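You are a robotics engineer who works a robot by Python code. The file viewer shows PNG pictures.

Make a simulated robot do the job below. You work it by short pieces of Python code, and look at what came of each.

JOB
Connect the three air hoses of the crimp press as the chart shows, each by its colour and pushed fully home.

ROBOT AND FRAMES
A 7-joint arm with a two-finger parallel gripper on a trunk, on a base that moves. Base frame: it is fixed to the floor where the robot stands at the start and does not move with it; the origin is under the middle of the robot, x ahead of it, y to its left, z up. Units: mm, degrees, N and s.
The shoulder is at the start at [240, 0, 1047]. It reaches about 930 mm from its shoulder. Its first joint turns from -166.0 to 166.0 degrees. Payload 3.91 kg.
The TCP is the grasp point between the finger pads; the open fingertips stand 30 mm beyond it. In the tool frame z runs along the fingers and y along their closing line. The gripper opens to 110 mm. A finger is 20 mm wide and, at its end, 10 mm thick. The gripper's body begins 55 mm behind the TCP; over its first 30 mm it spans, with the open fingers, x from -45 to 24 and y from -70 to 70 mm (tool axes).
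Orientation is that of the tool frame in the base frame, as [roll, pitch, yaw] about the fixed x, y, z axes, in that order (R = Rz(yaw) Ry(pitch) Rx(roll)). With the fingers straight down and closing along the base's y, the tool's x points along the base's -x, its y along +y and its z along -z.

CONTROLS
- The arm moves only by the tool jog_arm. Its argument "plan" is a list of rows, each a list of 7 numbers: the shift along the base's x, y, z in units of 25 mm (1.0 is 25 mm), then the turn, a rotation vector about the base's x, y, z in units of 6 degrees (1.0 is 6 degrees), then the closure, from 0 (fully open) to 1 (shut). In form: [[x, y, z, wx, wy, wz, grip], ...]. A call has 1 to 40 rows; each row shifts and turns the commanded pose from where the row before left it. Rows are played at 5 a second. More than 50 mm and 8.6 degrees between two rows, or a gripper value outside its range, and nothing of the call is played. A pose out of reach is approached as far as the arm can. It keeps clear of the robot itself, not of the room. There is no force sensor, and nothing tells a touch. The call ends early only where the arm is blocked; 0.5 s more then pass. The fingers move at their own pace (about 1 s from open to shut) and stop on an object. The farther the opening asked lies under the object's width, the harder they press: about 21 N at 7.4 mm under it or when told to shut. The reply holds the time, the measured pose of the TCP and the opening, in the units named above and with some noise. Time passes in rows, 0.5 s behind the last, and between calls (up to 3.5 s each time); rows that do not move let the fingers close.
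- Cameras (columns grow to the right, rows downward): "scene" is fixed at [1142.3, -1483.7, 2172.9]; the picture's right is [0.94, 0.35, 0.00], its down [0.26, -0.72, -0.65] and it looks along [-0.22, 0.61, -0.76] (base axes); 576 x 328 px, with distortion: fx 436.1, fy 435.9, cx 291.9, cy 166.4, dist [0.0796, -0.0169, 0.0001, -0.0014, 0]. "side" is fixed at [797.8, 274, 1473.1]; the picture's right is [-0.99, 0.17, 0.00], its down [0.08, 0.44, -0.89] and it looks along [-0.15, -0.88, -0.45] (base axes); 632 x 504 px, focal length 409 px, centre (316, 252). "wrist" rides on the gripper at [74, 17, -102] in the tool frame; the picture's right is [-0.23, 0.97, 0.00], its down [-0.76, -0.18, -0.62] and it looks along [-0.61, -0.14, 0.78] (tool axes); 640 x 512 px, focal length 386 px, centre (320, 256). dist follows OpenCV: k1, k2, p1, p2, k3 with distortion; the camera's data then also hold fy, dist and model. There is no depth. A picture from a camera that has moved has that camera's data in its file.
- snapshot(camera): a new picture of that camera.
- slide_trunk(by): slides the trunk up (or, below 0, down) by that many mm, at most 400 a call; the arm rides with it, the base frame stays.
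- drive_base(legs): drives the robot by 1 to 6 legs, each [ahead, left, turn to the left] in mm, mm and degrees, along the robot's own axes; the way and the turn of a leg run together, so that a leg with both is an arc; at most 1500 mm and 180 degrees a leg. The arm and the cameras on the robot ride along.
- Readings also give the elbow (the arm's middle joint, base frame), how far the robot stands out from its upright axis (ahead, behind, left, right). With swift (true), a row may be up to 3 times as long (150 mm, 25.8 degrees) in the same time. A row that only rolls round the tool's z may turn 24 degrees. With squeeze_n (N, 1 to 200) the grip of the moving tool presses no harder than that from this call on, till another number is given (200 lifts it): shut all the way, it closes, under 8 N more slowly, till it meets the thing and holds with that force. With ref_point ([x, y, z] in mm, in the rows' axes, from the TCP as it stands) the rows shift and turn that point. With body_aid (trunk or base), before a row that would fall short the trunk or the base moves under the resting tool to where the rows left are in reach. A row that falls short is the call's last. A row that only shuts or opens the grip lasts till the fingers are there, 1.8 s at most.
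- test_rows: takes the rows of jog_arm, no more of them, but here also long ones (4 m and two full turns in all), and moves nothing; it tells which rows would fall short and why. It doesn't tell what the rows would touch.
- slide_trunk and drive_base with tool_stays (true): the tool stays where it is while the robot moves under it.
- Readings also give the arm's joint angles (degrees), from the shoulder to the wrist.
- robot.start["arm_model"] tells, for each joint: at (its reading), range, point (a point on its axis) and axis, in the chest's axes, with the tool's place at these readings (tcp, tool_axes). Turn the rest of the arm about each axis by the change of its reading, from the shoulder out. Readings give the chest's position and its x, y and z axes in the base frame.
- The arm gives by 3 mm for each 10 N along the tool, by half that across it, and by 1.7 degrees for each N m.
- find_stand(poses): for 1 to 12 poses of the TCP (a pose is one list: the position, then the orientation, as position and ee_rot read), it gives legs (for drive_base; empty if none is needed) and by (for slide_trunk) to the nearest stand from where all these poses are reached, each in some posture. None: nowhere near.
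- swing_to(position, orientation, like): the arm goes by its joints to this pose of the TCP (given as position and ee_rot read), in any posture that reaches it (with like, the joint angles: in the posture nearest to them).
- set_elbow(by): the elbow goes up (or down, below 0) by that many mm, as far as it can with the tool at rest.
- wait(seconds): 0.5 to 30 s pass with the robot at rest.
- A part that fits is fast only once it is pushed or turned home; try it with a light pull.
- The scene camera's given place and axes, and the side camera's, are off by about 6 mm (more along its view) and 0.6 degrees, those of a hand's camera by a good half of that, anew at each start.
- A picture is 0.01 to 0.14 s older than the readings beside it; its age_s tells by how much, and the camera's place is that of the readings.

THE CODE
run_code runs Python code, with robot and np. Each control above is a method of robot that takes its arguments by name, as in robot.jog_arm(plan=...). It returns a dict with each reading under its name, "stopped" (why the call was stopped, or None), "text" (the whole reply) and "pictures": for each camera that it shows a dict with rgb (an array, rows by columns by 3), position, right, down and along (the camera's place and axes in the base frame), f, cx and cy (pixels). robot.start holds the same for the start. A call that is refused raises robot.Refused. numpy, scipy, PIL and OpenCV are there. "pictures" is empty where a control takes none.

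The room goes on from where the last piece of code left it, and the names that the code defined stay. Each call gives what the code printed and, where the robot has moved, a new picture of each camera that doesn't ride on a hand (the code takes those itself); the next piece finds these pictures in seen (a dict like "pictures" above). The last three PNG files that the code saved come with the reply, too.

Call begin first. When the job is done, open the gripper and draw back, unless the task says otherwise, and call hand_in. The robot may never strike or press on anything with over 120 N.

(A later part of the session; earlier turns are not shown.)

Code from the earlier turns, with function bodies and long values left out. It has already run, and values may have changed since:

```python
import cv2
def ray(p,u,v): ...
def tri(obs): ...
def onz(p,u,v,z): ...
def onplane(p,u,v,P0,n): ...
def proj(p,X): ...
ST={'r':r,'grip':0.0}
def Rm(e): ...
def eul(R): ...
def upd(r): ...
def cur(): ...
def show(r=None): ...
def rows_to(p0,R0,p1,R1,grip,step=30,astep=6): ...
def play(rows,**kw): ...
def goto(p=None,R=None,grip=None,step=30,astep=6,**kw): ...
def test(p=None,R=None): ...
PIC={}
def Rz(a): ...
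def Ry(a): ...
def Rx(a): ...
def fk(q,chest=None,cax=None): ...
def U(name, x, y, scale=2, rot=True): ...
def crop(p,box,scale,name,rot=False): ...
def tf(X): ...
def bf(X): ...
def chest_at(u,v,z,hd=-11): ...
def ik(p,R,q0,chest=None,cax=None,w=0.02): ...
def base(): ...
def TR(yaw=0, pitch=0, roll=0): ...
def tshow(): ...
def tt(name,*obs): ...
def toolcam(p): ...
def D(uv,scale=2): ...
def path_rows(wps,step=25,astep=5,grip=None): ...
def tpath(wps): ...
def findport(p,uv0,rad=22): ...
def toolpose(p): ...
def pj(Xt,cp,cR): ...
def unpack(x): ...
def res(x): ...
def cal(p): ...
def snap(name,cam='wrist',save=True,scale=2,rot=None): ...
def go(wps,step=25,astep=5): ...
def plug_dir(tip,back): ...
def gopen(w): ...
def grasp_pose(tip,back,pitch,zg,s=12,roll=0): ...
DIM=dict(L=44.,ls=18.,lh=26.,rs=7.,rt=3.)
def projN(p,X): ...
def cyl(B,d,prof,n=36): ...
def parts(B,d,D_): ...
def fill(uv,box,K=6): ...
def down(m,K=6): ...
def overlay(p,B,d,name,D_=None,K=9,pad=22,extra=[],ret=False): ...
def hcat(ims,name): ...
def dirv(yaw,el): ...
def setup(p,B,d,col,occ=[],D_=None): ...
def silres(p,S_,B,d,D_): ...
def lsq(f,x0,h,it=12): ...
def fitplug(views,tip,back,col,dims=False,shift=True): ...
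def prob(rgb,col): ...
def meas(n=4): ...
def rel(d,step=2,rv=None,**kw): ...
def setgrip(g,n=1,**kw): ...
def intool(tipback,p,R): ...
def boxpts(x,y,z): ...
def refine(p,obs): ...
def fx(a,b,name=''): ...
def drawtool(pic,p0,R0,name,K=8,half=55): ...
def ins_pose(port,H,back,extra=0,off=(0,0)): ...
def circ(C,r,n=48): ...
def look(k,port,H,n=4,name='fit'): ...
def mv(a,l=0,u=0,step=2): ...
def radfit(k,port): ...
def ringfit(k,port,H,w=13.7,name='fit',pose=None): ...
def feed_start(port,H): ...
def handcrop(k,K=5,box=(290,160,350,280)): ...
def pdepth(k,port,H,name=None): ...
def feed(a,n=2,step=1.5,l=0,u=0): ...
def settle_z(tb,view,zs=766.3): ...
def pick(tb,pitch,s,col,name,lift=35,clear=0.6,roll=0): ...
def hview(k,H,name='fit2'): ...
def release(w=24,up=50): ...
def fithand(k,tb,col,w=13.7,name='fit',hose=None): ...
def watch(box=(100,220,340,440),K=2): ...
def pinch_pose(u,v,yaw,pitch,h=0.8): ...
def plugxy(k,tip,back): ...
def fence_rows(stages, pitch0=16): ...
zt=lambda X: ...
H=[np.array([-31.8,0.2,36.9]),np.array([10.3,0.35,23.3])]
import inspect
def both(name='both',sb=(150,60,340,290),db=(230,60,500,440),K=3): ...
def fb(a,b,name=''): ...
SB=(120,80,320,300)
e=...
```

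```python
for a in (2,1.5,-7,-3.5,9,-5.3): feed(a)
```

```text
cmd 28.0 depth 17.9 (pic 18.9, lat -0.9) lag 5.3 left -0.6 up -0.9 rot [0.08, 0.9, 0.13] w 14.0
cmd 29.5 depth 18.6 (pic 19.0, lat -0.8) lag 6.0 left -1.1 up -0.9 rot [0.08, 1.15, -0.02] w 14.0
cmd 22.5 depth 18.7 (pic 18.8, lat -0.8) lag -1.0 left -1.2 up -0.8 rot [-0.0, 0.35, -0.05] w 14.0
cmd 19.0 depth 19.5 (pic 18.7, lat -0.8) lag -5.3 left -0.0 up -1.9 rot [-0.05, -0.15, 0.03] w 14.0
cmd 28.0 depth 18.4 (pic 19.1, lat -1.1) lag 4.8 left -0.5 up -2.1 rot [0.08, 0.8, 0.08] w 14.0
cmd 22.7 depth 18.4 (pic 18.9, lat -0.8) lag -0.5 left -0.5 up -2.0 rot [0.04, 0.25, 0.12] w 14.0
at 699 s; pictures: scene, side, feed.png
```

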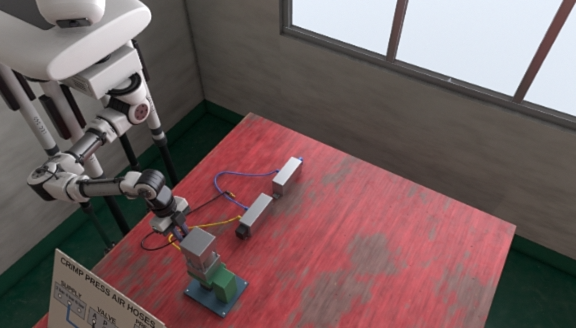

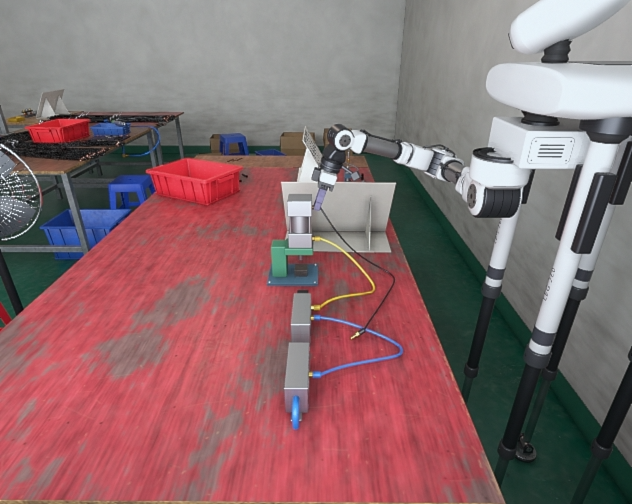

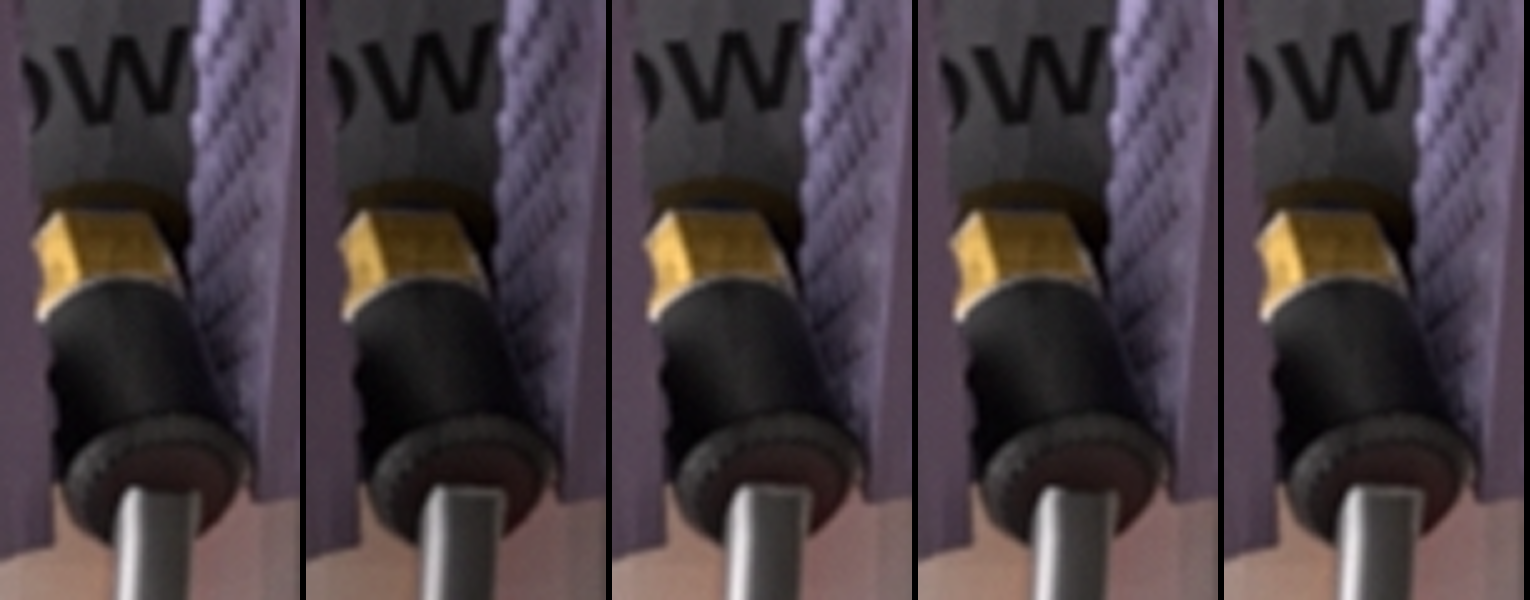

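```python
release()
snap('rel1');both('b1',sb=SB)
t_=fb((464,468),(1102,697),'tip');b_=fb((428,449),(1134,675),'back')
W=[(bf([660,-780,1120]),TR(0,18)),(bf([640,-560,1050]),TR(5,18)),(bf([630,-480,900]),TR(10,18))]
tpath(W)
```

```text
t 701.7 uvz [ 720.4 -810.8 1085.6] toolz [0.304, 0.005, -0.953] w 23.7 q [90.3, 90.4, -68.2, 112.1, 92.2, -93.6, 21.2] elb [ 336.8 -913.4 1150.9] ch 1136.4 None
tip [ 649.2 -467.8  760.5] [0.6 0.6]
back [ 615.1 -479.2  781.2] [0.2 0.2]
12 would fall short: row 10, 11 (row 10: joint 4 at its end (1 is at the shoulder); short by 20.0 mm and 1.0 degrees; another posture of the arm reaches the last pose; with body_aid the robot looks for a place from which the rows are in reach)
at 702 s; pictures: scene, side, rel1.png, b1.png
```

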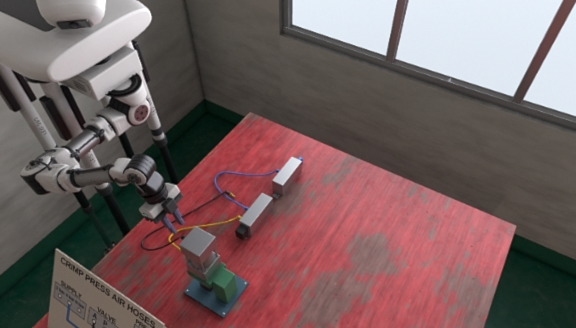

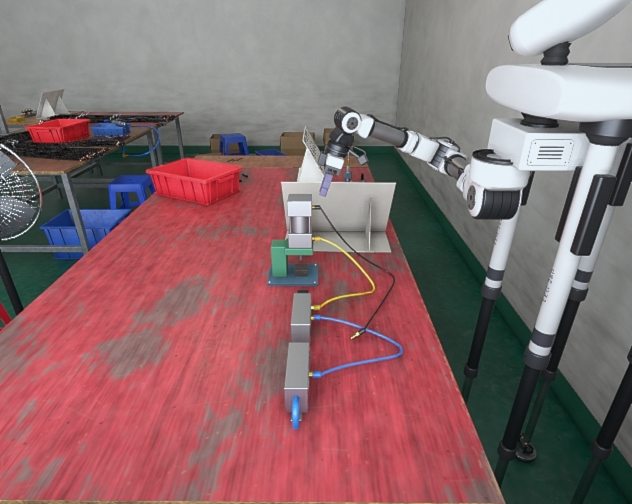

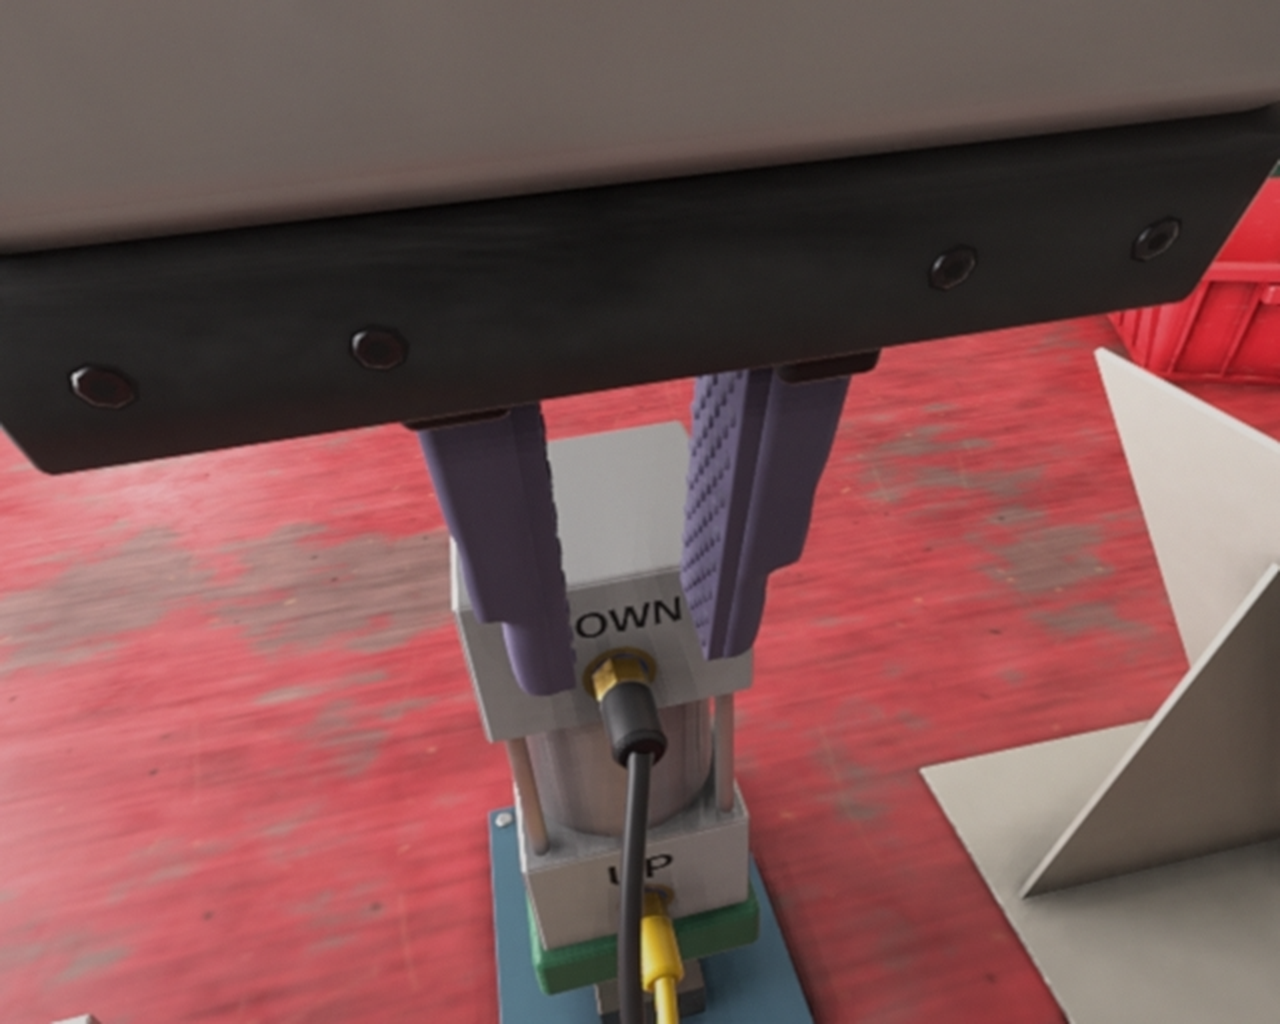

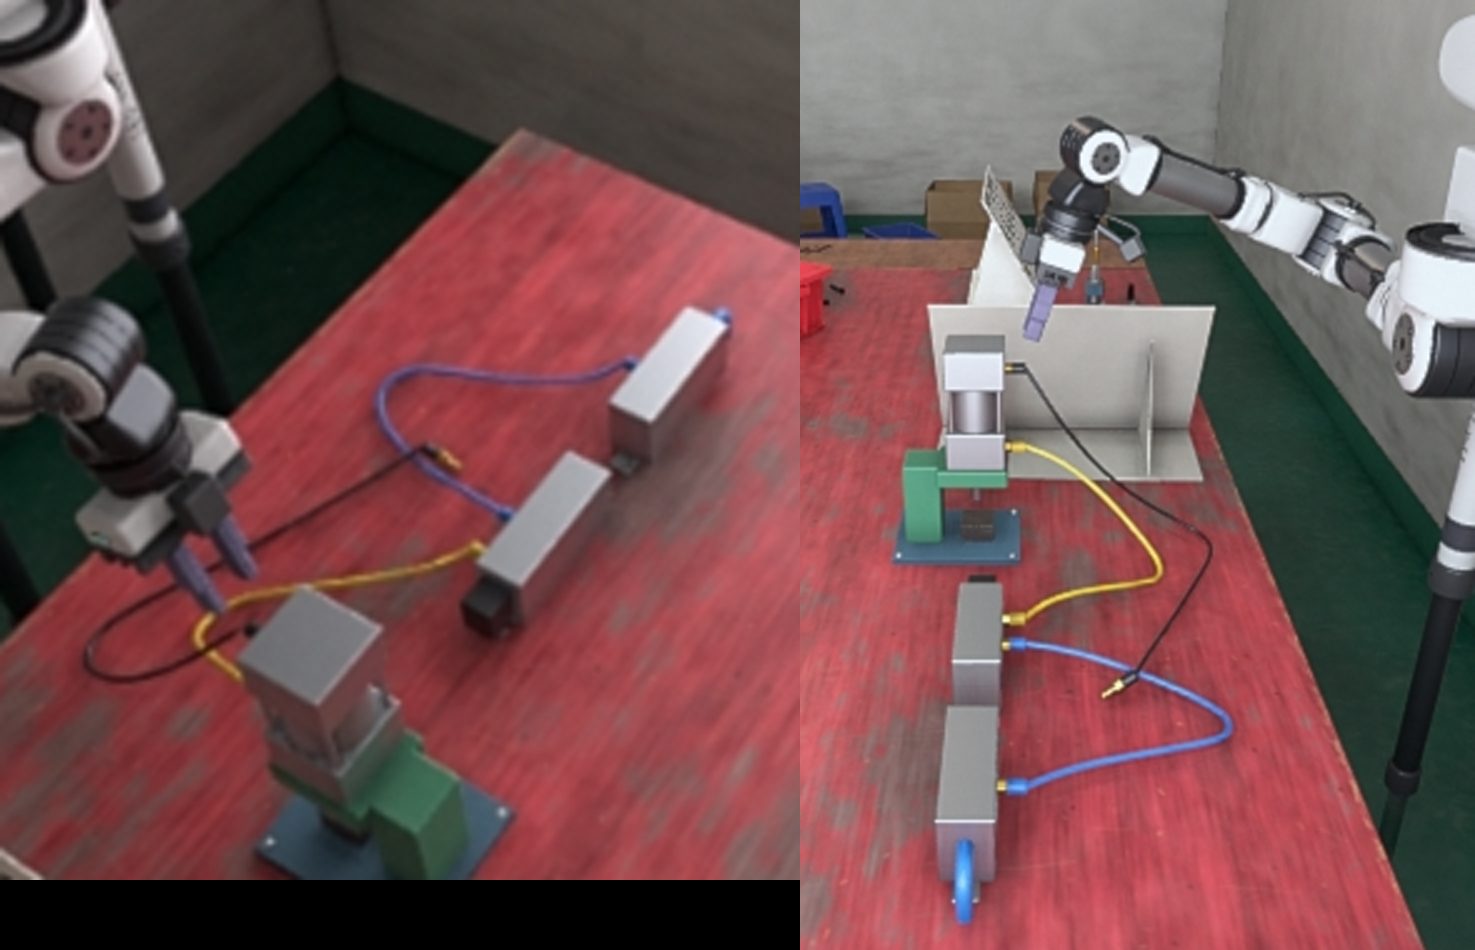

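```python
go([(bf([680,-780,1130]),TR(0,18)),(bf([690,-560,1080]),TR(5,18))])
print(ST['r']['stands out'],ST['r']['robot x, y, heading'],ST['r']['trunk travel left (down, up)']);base()
W=[(bf([630,-474,900]),TR(18,5)),(bf([622,-477,795]),TR(18,0))]
tpath(W)
```

```text
8 every row is in reach
t 704.7 uvz [ 690.6 -560.2 1078.7] toolz [0.31, 0.017, -0.95] w 23.7 q [70.1, 98.0, -69.9, 134.0, 93.8, -90.2, 60.7] elb [ 458.7 -875.1 1209. ] ch 1146.3 None
[651.0, 340.0, 340.0, 385.0] [-37.9, -552.3, -10.7] [-660.0, 22.0]
8 every row is in reach
at 705 s; pictures: scene, side
```

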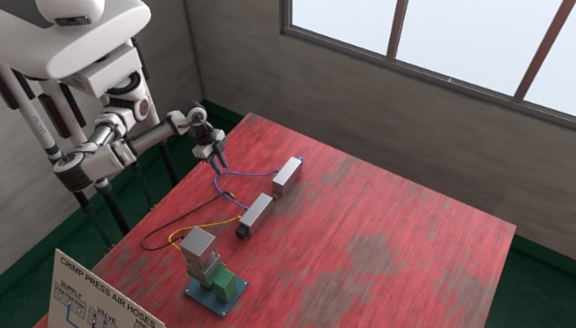

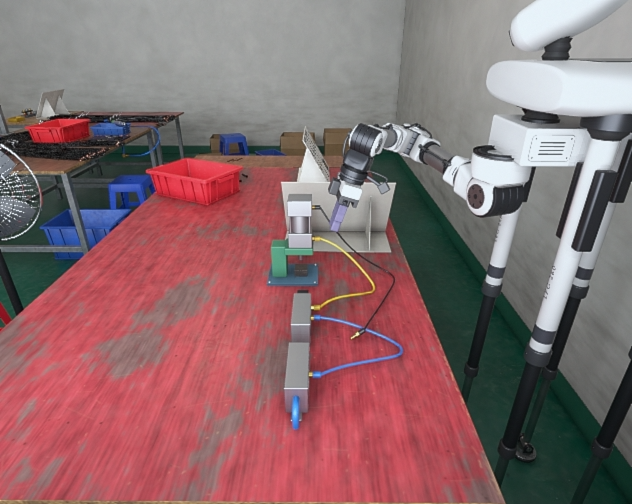

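```python
r=upd(robot.drive_base(legs=[[-70,0,0]],tool_stays=True));print(r['stopped'],base());tshow()
go([(bf([640,-474,960]),TR(15,8)),(bf([632,-474,850]),TR(18,4))],step=20)
meas(2);snap('v1')
```

```text
None (array([  -1.8, -555. ]), -11.1)
t 706.7 uvz [ 692.5 -559.3 1078.2] toolz [0.308, 0.023, -0.951] w 23.7 q [63.4, 98.3, -73.7, 121.6, 90.7, -89.2, 54.7] elb [ 424.6 -855.9 1205.4] ch 1143.8 None
7 every row is in reach
t 709.9 uvz [ 631.8 -473.6  851.5] toolz [0.069, 0.02, -0.997] w 23.7 q [51.4, 86.2, -100.7, 124.7, 77.1, -81.2, 56.8] elb [ 488.6 -811.2 1104.3] ch 1133.2 None
at 710 s; pictures: scene, side, v1.png
```

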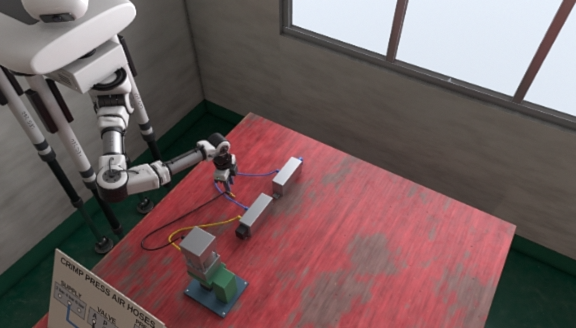

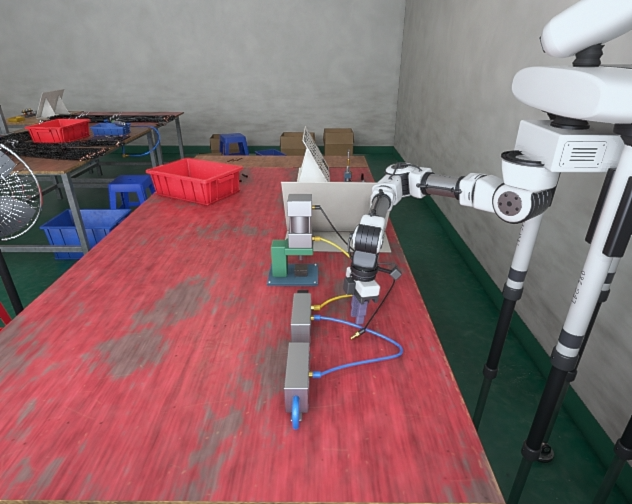

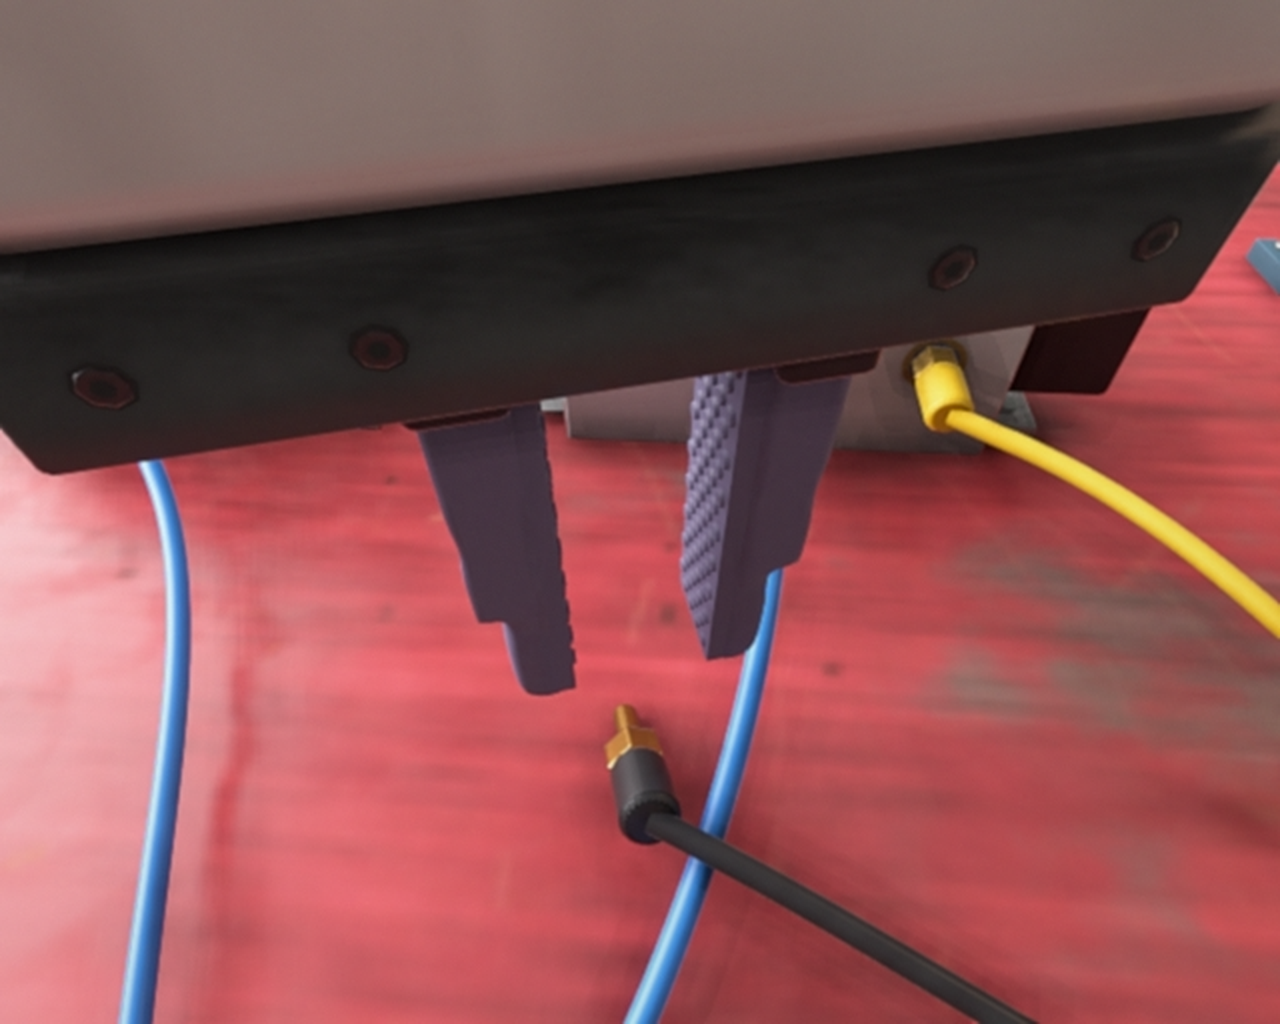

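```python
go([(bf([622,-425,840]),TR(-10,4))],step=20);meas(2);snap('v2')
go([(bf([655,-500,850]),TR(50,4))],step=20);meas(2);snap('v3')
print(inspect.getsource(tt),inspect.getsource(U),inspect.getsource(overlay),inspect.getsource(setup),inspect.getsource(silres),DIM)
```

```text
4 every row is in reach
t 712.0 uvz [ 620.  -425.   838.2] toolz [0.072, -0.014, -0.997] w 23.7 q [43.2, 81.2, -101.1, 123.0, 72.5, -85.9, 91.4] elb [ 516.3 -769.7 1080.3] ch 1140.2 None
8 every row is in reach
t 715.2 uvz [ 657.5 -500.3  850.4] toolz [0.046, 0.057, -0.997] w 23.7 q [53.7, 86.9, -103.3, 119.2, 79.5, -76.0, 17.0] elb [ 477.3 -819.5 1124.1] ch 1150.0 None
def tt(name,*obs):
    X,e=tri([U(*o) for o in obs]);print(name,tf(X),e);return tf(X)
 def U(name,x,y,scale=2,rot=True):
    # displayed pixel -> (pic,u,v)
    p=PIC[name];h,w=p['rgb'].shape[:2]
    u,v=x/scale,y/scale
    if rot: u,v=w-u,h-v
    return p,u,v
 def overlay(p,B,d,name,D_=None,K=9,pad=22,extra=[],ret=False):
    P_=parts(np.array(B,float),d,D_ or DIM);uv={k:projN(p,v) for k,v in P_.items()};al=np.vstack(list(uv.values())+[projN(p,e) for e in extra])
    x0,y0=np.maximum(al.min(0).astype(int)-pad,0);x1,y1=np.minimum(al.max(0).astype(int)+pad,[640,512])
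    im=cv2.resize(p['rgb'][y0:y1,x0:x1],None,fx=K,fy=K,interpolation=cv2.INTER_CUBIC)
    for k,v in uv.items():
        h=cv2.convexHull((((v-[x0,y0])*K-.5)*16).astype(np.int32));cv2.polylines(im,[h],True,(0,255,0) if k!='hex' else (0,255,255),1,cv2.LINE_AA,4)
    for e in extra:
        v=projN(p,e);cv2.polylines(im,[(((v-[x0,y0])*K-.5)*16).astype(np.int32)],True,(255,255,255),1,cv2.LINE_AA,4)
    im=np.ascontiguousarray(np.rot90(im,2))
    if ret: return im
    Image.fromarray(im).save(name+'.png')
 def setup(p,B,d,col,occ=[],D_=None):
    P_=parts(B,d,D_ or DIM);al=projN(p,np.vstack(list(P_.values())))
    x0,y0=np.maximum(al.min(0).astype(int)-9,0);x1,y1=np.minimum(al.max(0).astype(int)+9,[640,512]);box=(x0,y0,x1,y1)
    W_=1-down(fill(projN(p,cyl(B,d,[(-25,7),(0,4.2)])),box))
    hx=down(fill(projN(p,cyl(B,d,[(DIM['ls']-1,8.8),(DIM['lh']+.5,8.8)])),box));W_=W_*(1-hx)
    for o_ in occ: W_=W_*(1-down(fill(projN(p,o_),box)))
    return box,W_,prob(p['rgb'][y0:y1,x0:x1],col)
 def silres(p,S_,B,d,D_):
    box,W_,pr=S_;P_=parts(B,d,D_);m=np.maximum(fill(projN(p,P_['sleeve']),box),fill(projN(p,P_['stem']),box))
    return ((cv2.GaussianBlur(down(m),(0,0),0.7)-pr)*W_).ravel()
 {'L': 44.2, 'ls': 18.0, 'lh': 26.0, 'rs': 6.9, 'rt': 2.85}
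at 716 s; pictures: scene, side, v2.png, v3.png
```

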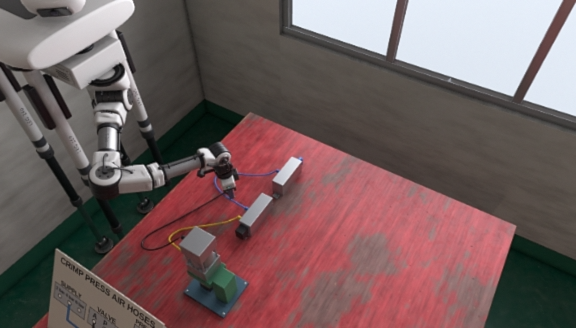

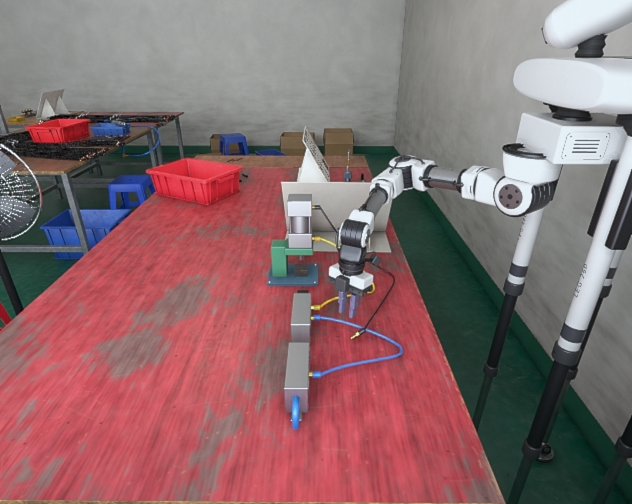

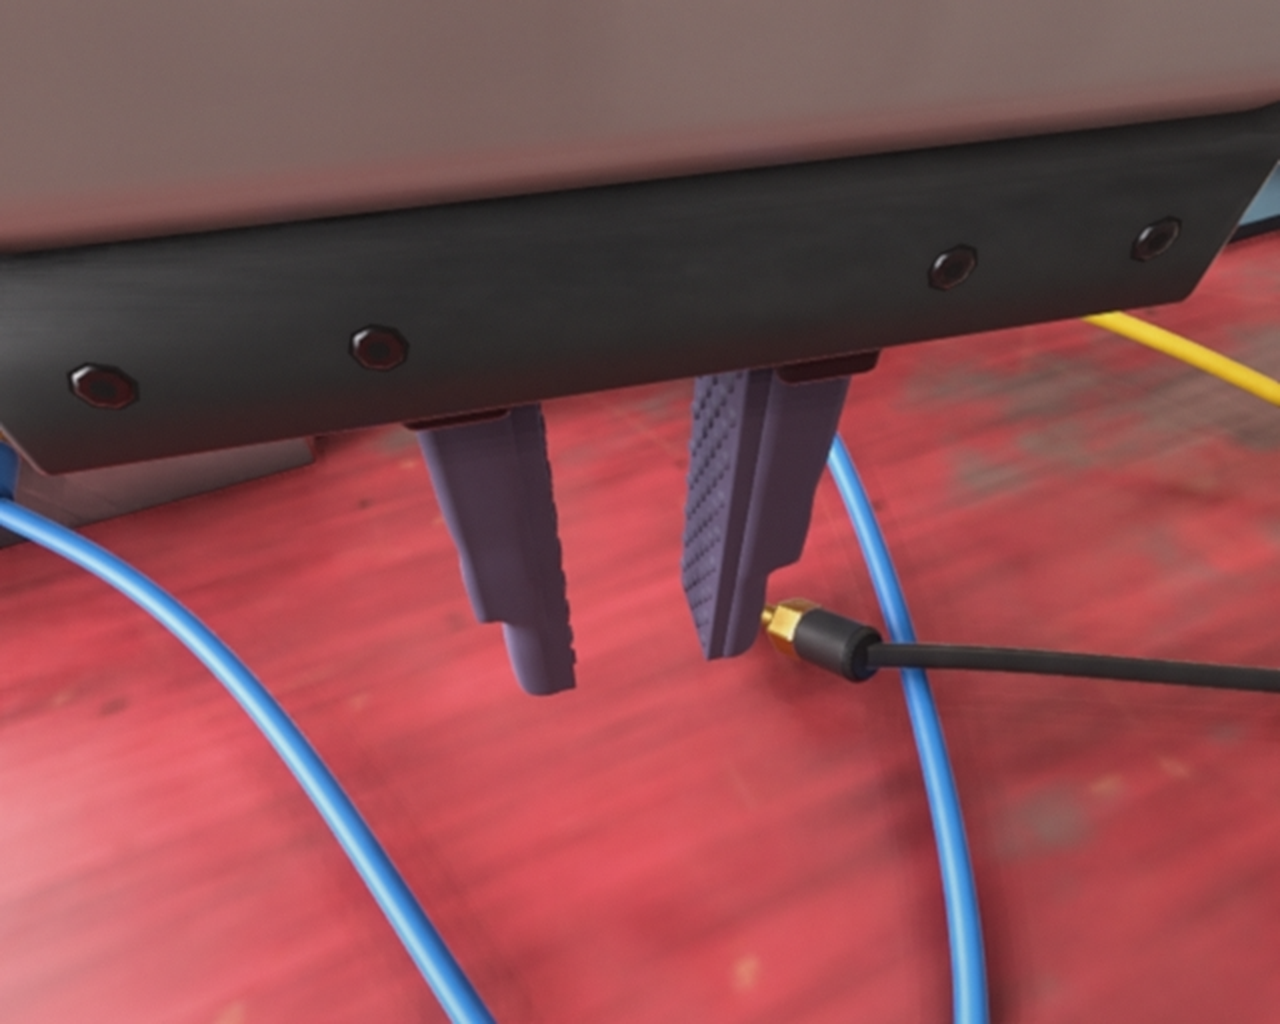

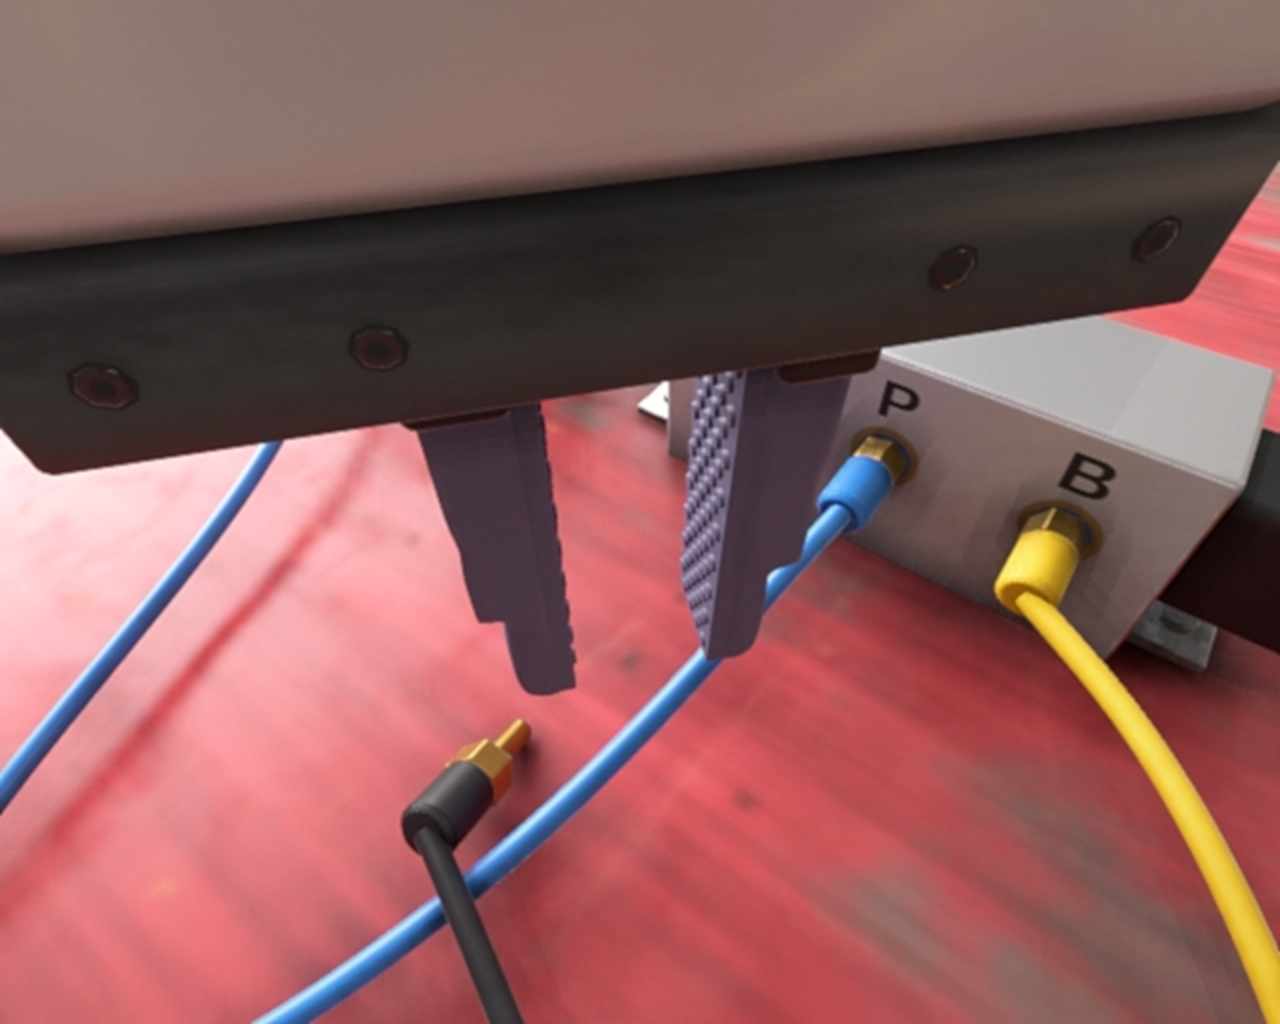

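```python
tip=tt('tip',('v1',625,712),('v3',522,727));back=tt('back',('v1',651,822),('v2',866,656),('v3',427,833))
tt('cross',('v1',706,848),('v2',908,655),('v3',460,905))
print(np.linalg.norm(tip-back),plug_dir(tip,back))
d=(tip-back)/np.linalg.norm(tip-back)
hcat([overlay(PIC[k],bf(back),bf(d),'',K=6,pad=14,ret=True) for k in('v1','v2','v3')],'fit2')
try: tb=fitplug(['v1','v3'],tip,back,'black');print(tb)
except Exception as ex: print(ex)
```

```text
tip [ 648.5 -468.8  761.9] [0.2 0.2]
back [ 611.9 -478.9  782.9] [0.1 0.6 0.6]
cross [ 608.9 -491.5  777.2] [0.8 1.2 1.9]
43.39132636642046 (array([ 0.8,  0.2, -0.5]), np.float64(15.40958716593873), np.float64(-28.955432194741554))
fit [610.46, -479.6, 777.07, 17.17, -24.11, 44.2, 6.85, 2.85, 1.01, -0.08, -0.98, -0.32] 1029.2088591958754
(array([ 649. , -467.7,  759. ]), array([ 610.5, -479.6,  777.1]))
at 716 s; pictures: fit2.png, fit.png
```

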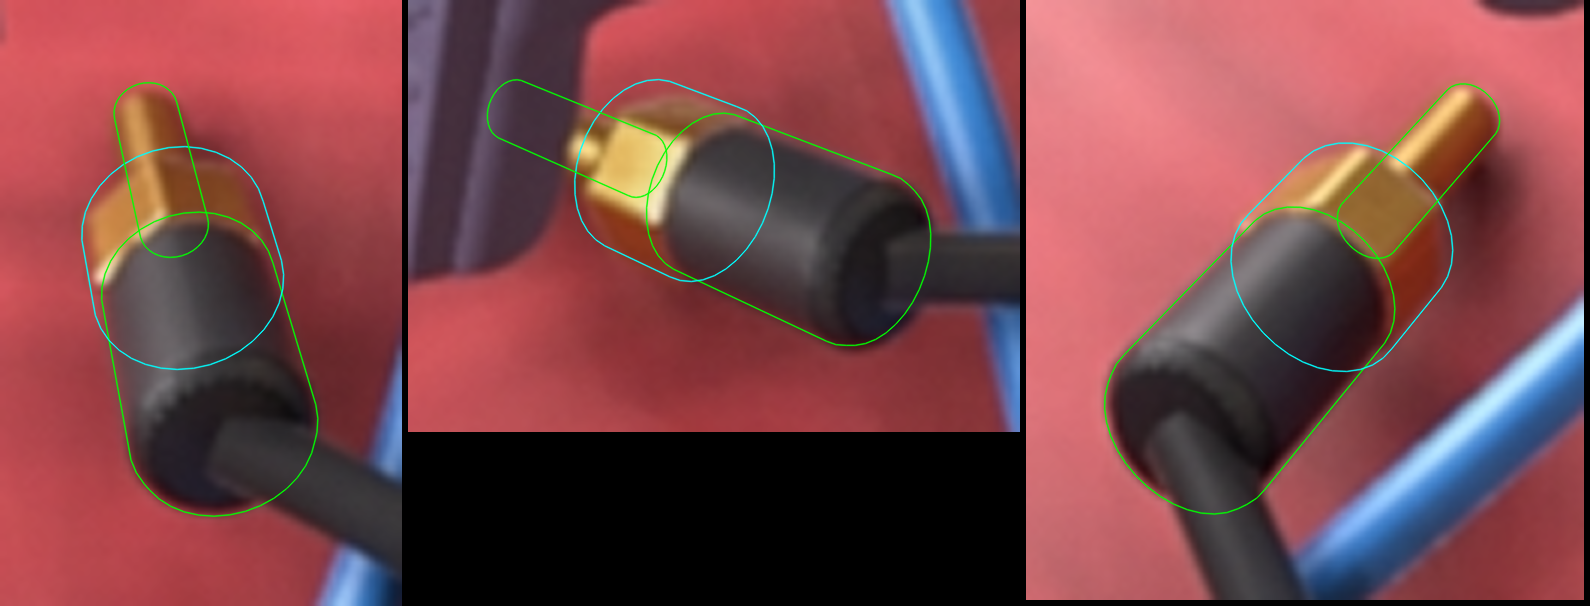

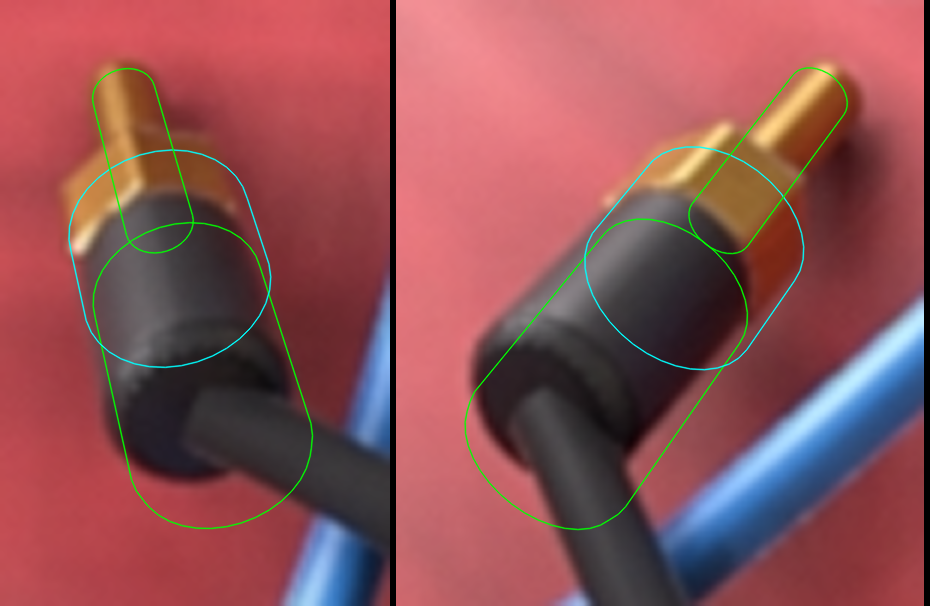

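```python
tb=[tip,back];d,yaw,el=plug_dir(*tb);R=TR(yaw,-9);G=back+d*10.5;gp=bf(G)-R[:,2]*23.5;dh=dirv(yaw,0);print(tf(gp))
setgrip(gopen(20))
go([(gp+bf(dh*22)+[0,0,30],R)],step=15)
t,_=meas(2);err=tf(gp+bf(dh*22)+[0,0,30]-t);print(err)
rel(np.array([0,0,-16])+err*0.5,step=4);print(tf(meas(2)[0]));snap('g1')
```

```text
[ 624.3 -475.4  801. ]
5 every row is in reach
t 718.5 uvz [ 645.2 -469.5  832. ] toolz [-0.156, -0.036, -0.987] w 19.7 q [44.1, 85.5, -103.6, 111.4, 88.3, -84.4, 52.3] elb [ 517.7 -776.3 1109.9] ch 1143.5 None
[ 0.2 -0.  -0.8]
[ 646.1 -469.8  816.2]
at 721 s; pictures: scene, side, g1.png
```

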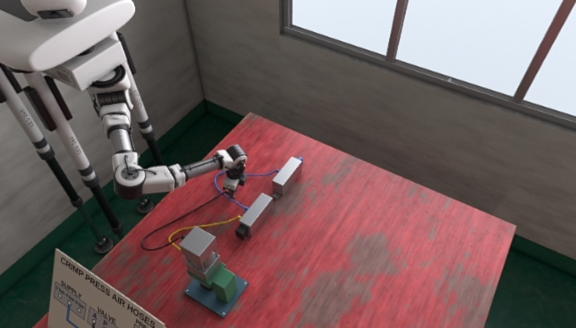

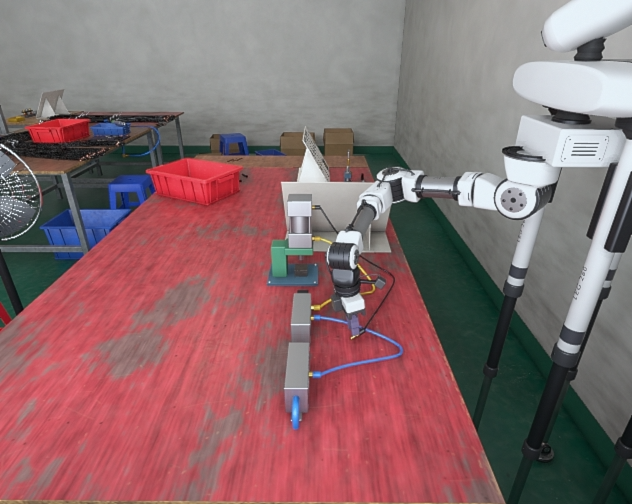

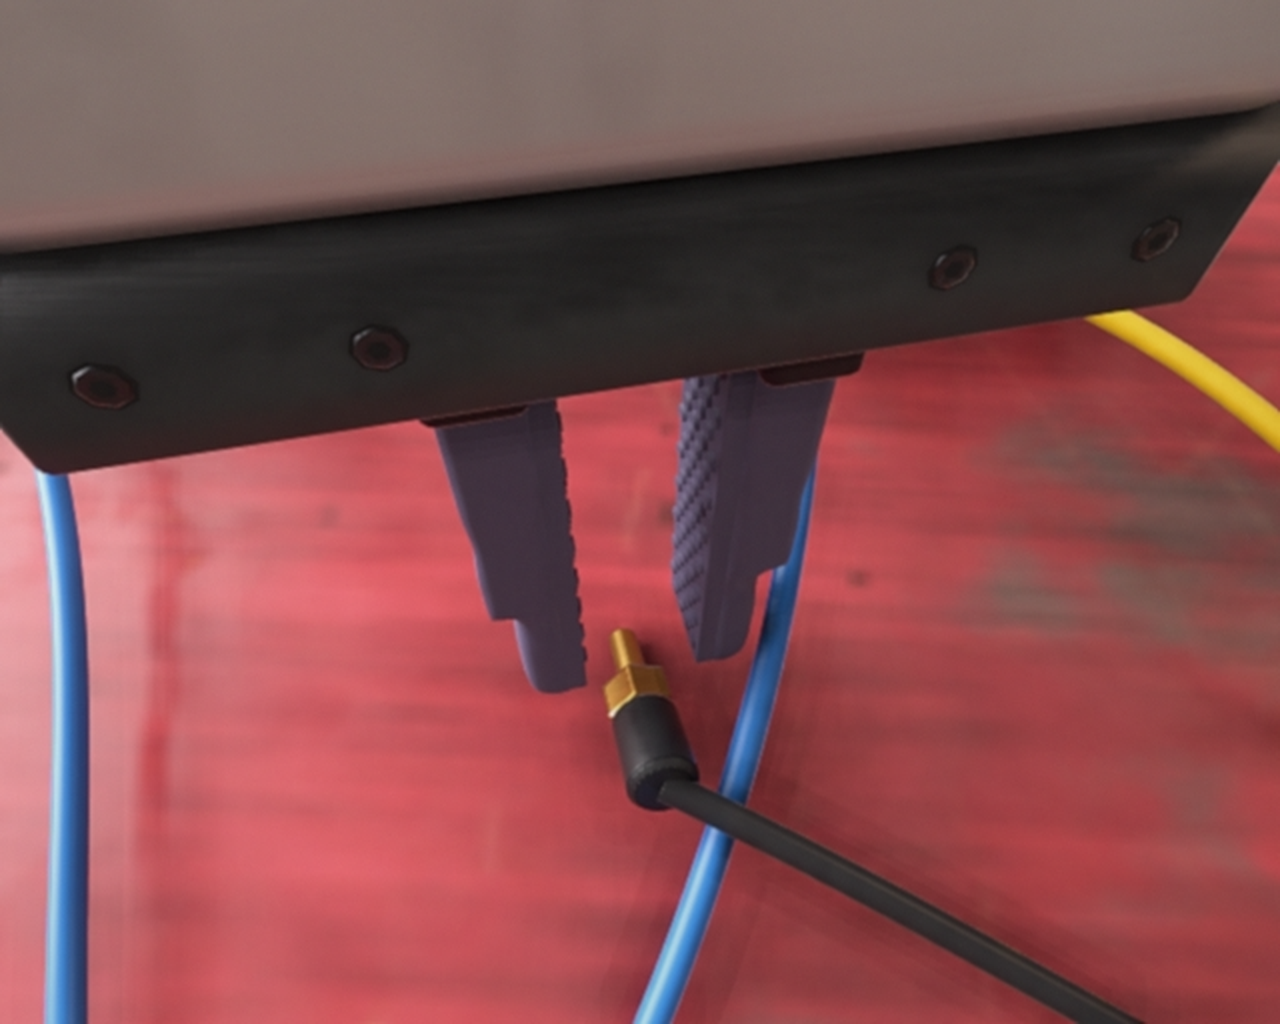

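```python
def hc(k,K=3,box=(230,120,410,300)):
    im=np.rot90(PIC[k]['rgb'],2);h,w=im.shape[:2]
    return cv2.resize(np.ascontiguousarray(im[240:420,230:410]),None,fx=K,fy=K,interpolation=cv2.INTER_CUBIC)
rel([0,0,-14.7],step=3);print(tf(meas(2)[0]));snap('g2',save=False)
rel(-dh*11,step=2);print(tf(meas(2)[0]));snap('g3',save=False)
rel(-dh*11,step=2);print(tf(meas(3)[0]),tf(gp));snap('g4',save=False)
hcat([hc(k) for k in('g2','g3','g4')],'gg')
```

```text
[ 646.7 -469.5  802.6]
[ 635.6 -474.1  801.1]
[ 625.2 -476.   801.2] [ 624.3 -475.4  801. ]
at 727 s; pictures: scene, side, gg.png
```

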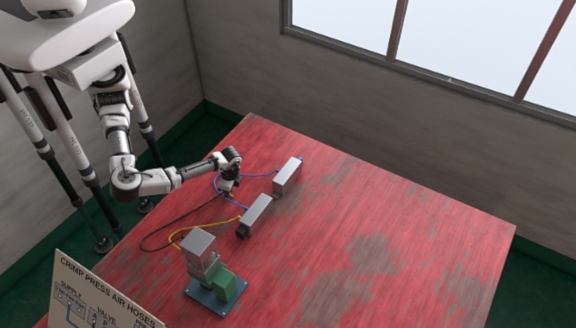

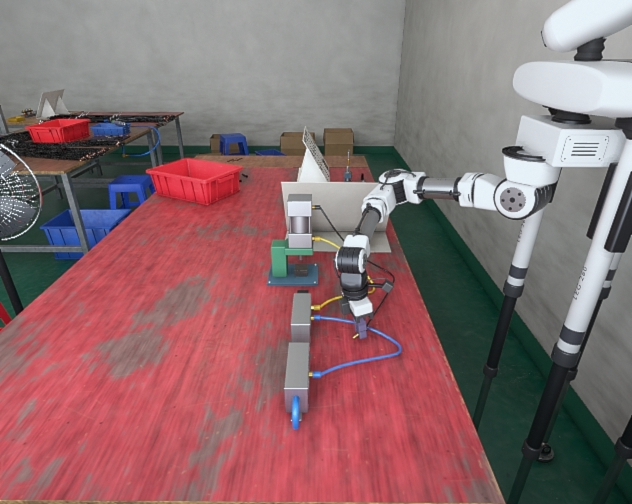

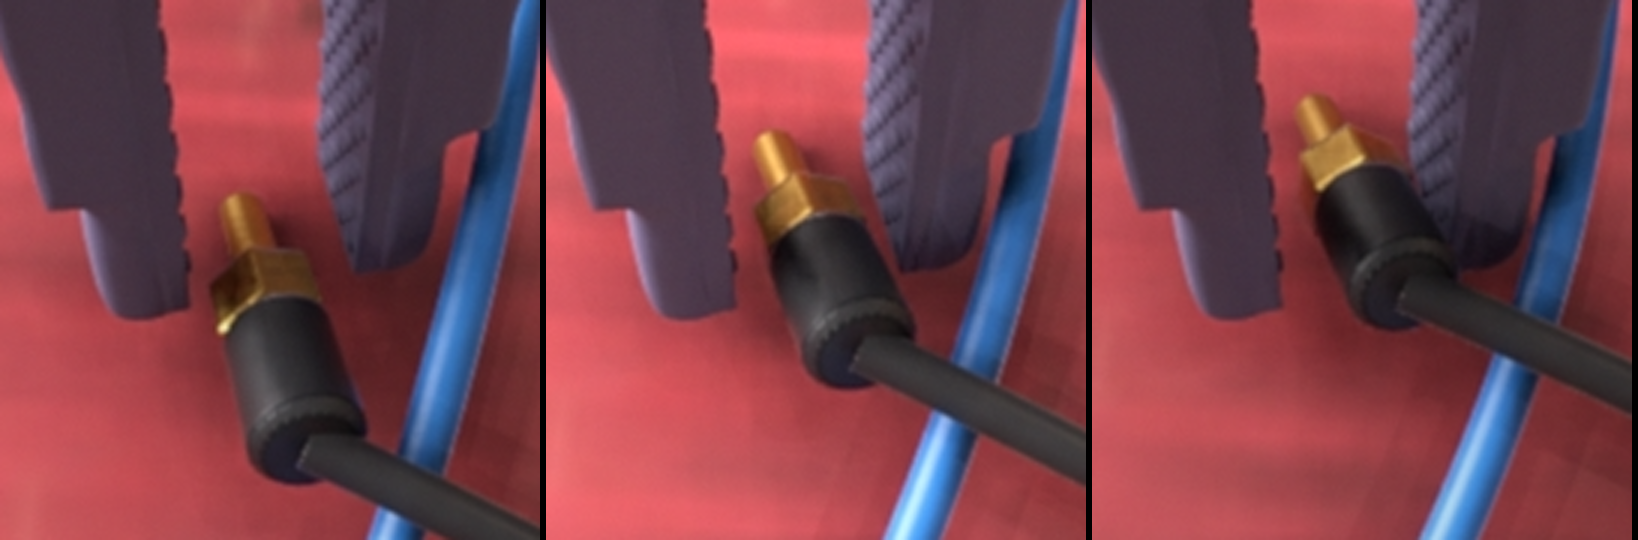

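```python
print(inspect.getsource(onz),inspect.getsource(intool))
def backfrom(k,tp,bp,ztip=761.9):
    t=onz(k,*tp,ztip) if False else None
    p,u,v=U(k,*tp);o=p['position'];r=p['along']+p['right']*(u-p['cx'])/p['f']+p['down']*(v-p['cy'])/p['f'];t=o+r*(ztip-o[2])/r[2]
    p,u,v=U(k,*bp);r=p['along']+p['right']*(u-p['cx'])/p['f']+p['down']*(v-p['cy'])/p['f'];r/=np.linalg.norm(r)
    b=(t-o)@r;c=(t-o)@(t-o)-43.6**2;s=b-np.sqrt(b*b-c);return tf(t),tf(o+r*s)
def c2d(x,y,i): return ((x-546*i)/3+230)*2,(y/3+240)*2
for i,(k,tp,bp) in enumerate([('g2',(241,207),(305,447)),('g3',(771,143),(856,350)),('g4',(1313,108),(1403,290))]):
    t_,b_=backfrom(k,c2d(*tp,i),c2d(*bp,i));print(k,t_,b_,plug_dir(t_,b_)[1:],intool([t_,b_],PIC[k]['tcp'],PIC[k]['R']))
snap('g5')
```

```text
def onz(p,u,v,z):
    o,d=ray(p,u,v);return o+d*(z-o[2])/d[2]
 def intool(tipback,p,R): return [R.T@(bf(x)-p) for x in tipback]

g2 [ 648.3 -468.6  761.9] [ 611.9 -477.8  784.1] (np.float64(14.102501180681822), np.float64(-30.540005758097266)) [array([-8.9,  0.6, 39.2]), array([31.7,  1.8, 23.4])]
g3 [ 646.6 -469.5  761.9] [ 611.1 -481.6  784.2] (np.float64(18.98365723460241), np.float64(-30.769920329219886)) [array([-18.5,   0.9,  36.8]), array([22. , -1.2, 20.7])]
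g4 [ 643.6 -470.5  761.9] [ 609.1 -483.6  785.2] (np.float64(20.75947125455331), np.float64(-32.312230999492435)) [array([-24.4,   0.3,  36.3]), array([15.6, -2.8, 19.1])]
at 727 s; pictures: g5.png
```

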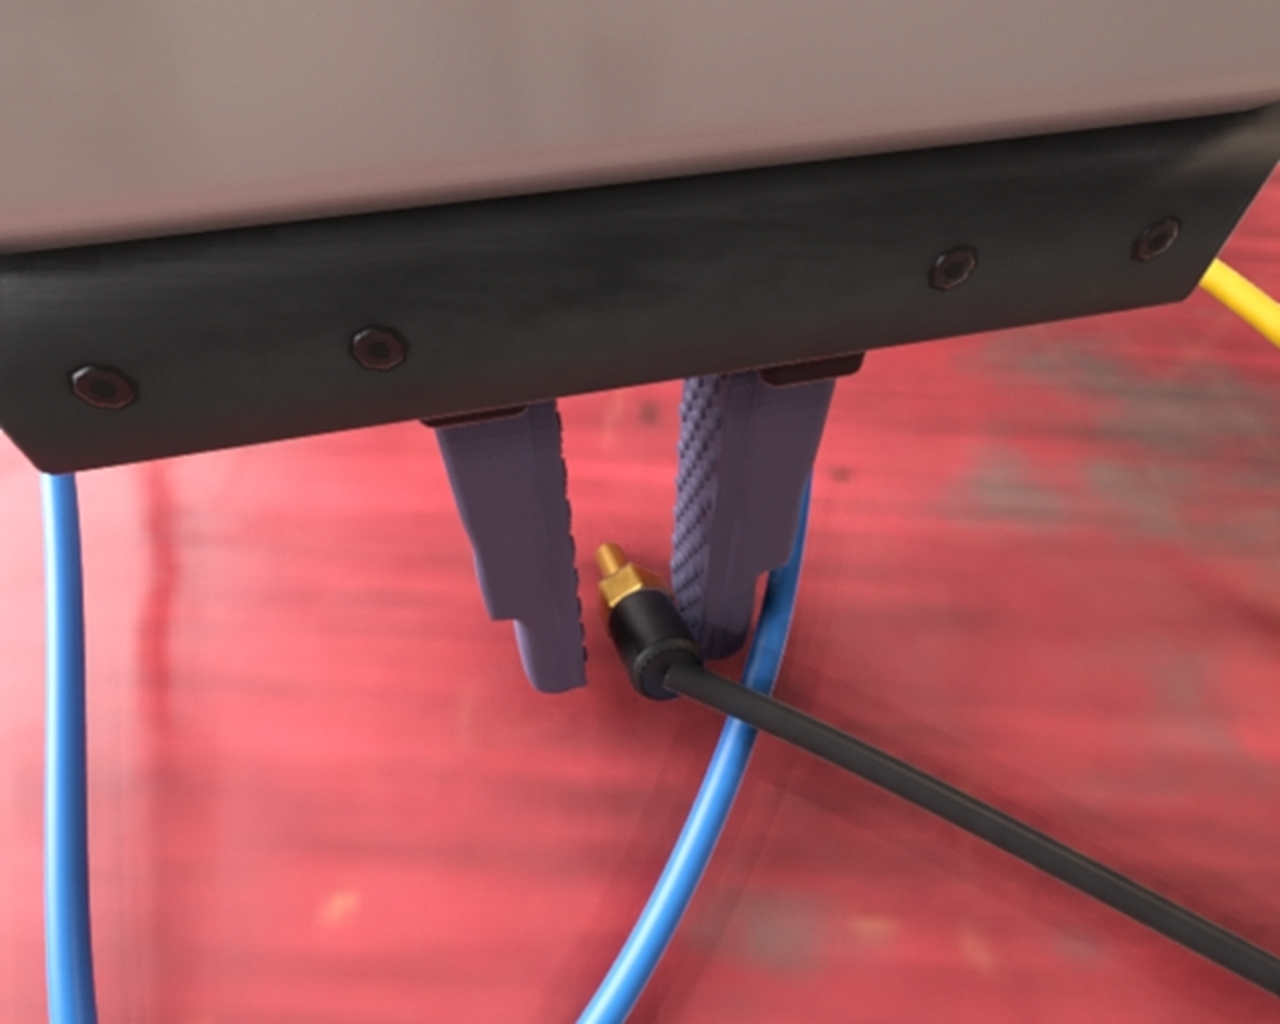

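```python
rel(-dh*8+np.array([0,-0.5,0.5]),step=4);print(tf(meas(2)[0]));snap('g6',save=False)
hcat([hc(k) for k in('g4','g6','kd1')],'gg')
```

```text
[ 616.8 -478.4  800.9]
at 729 s; pictures: scene, side, gg.png
```

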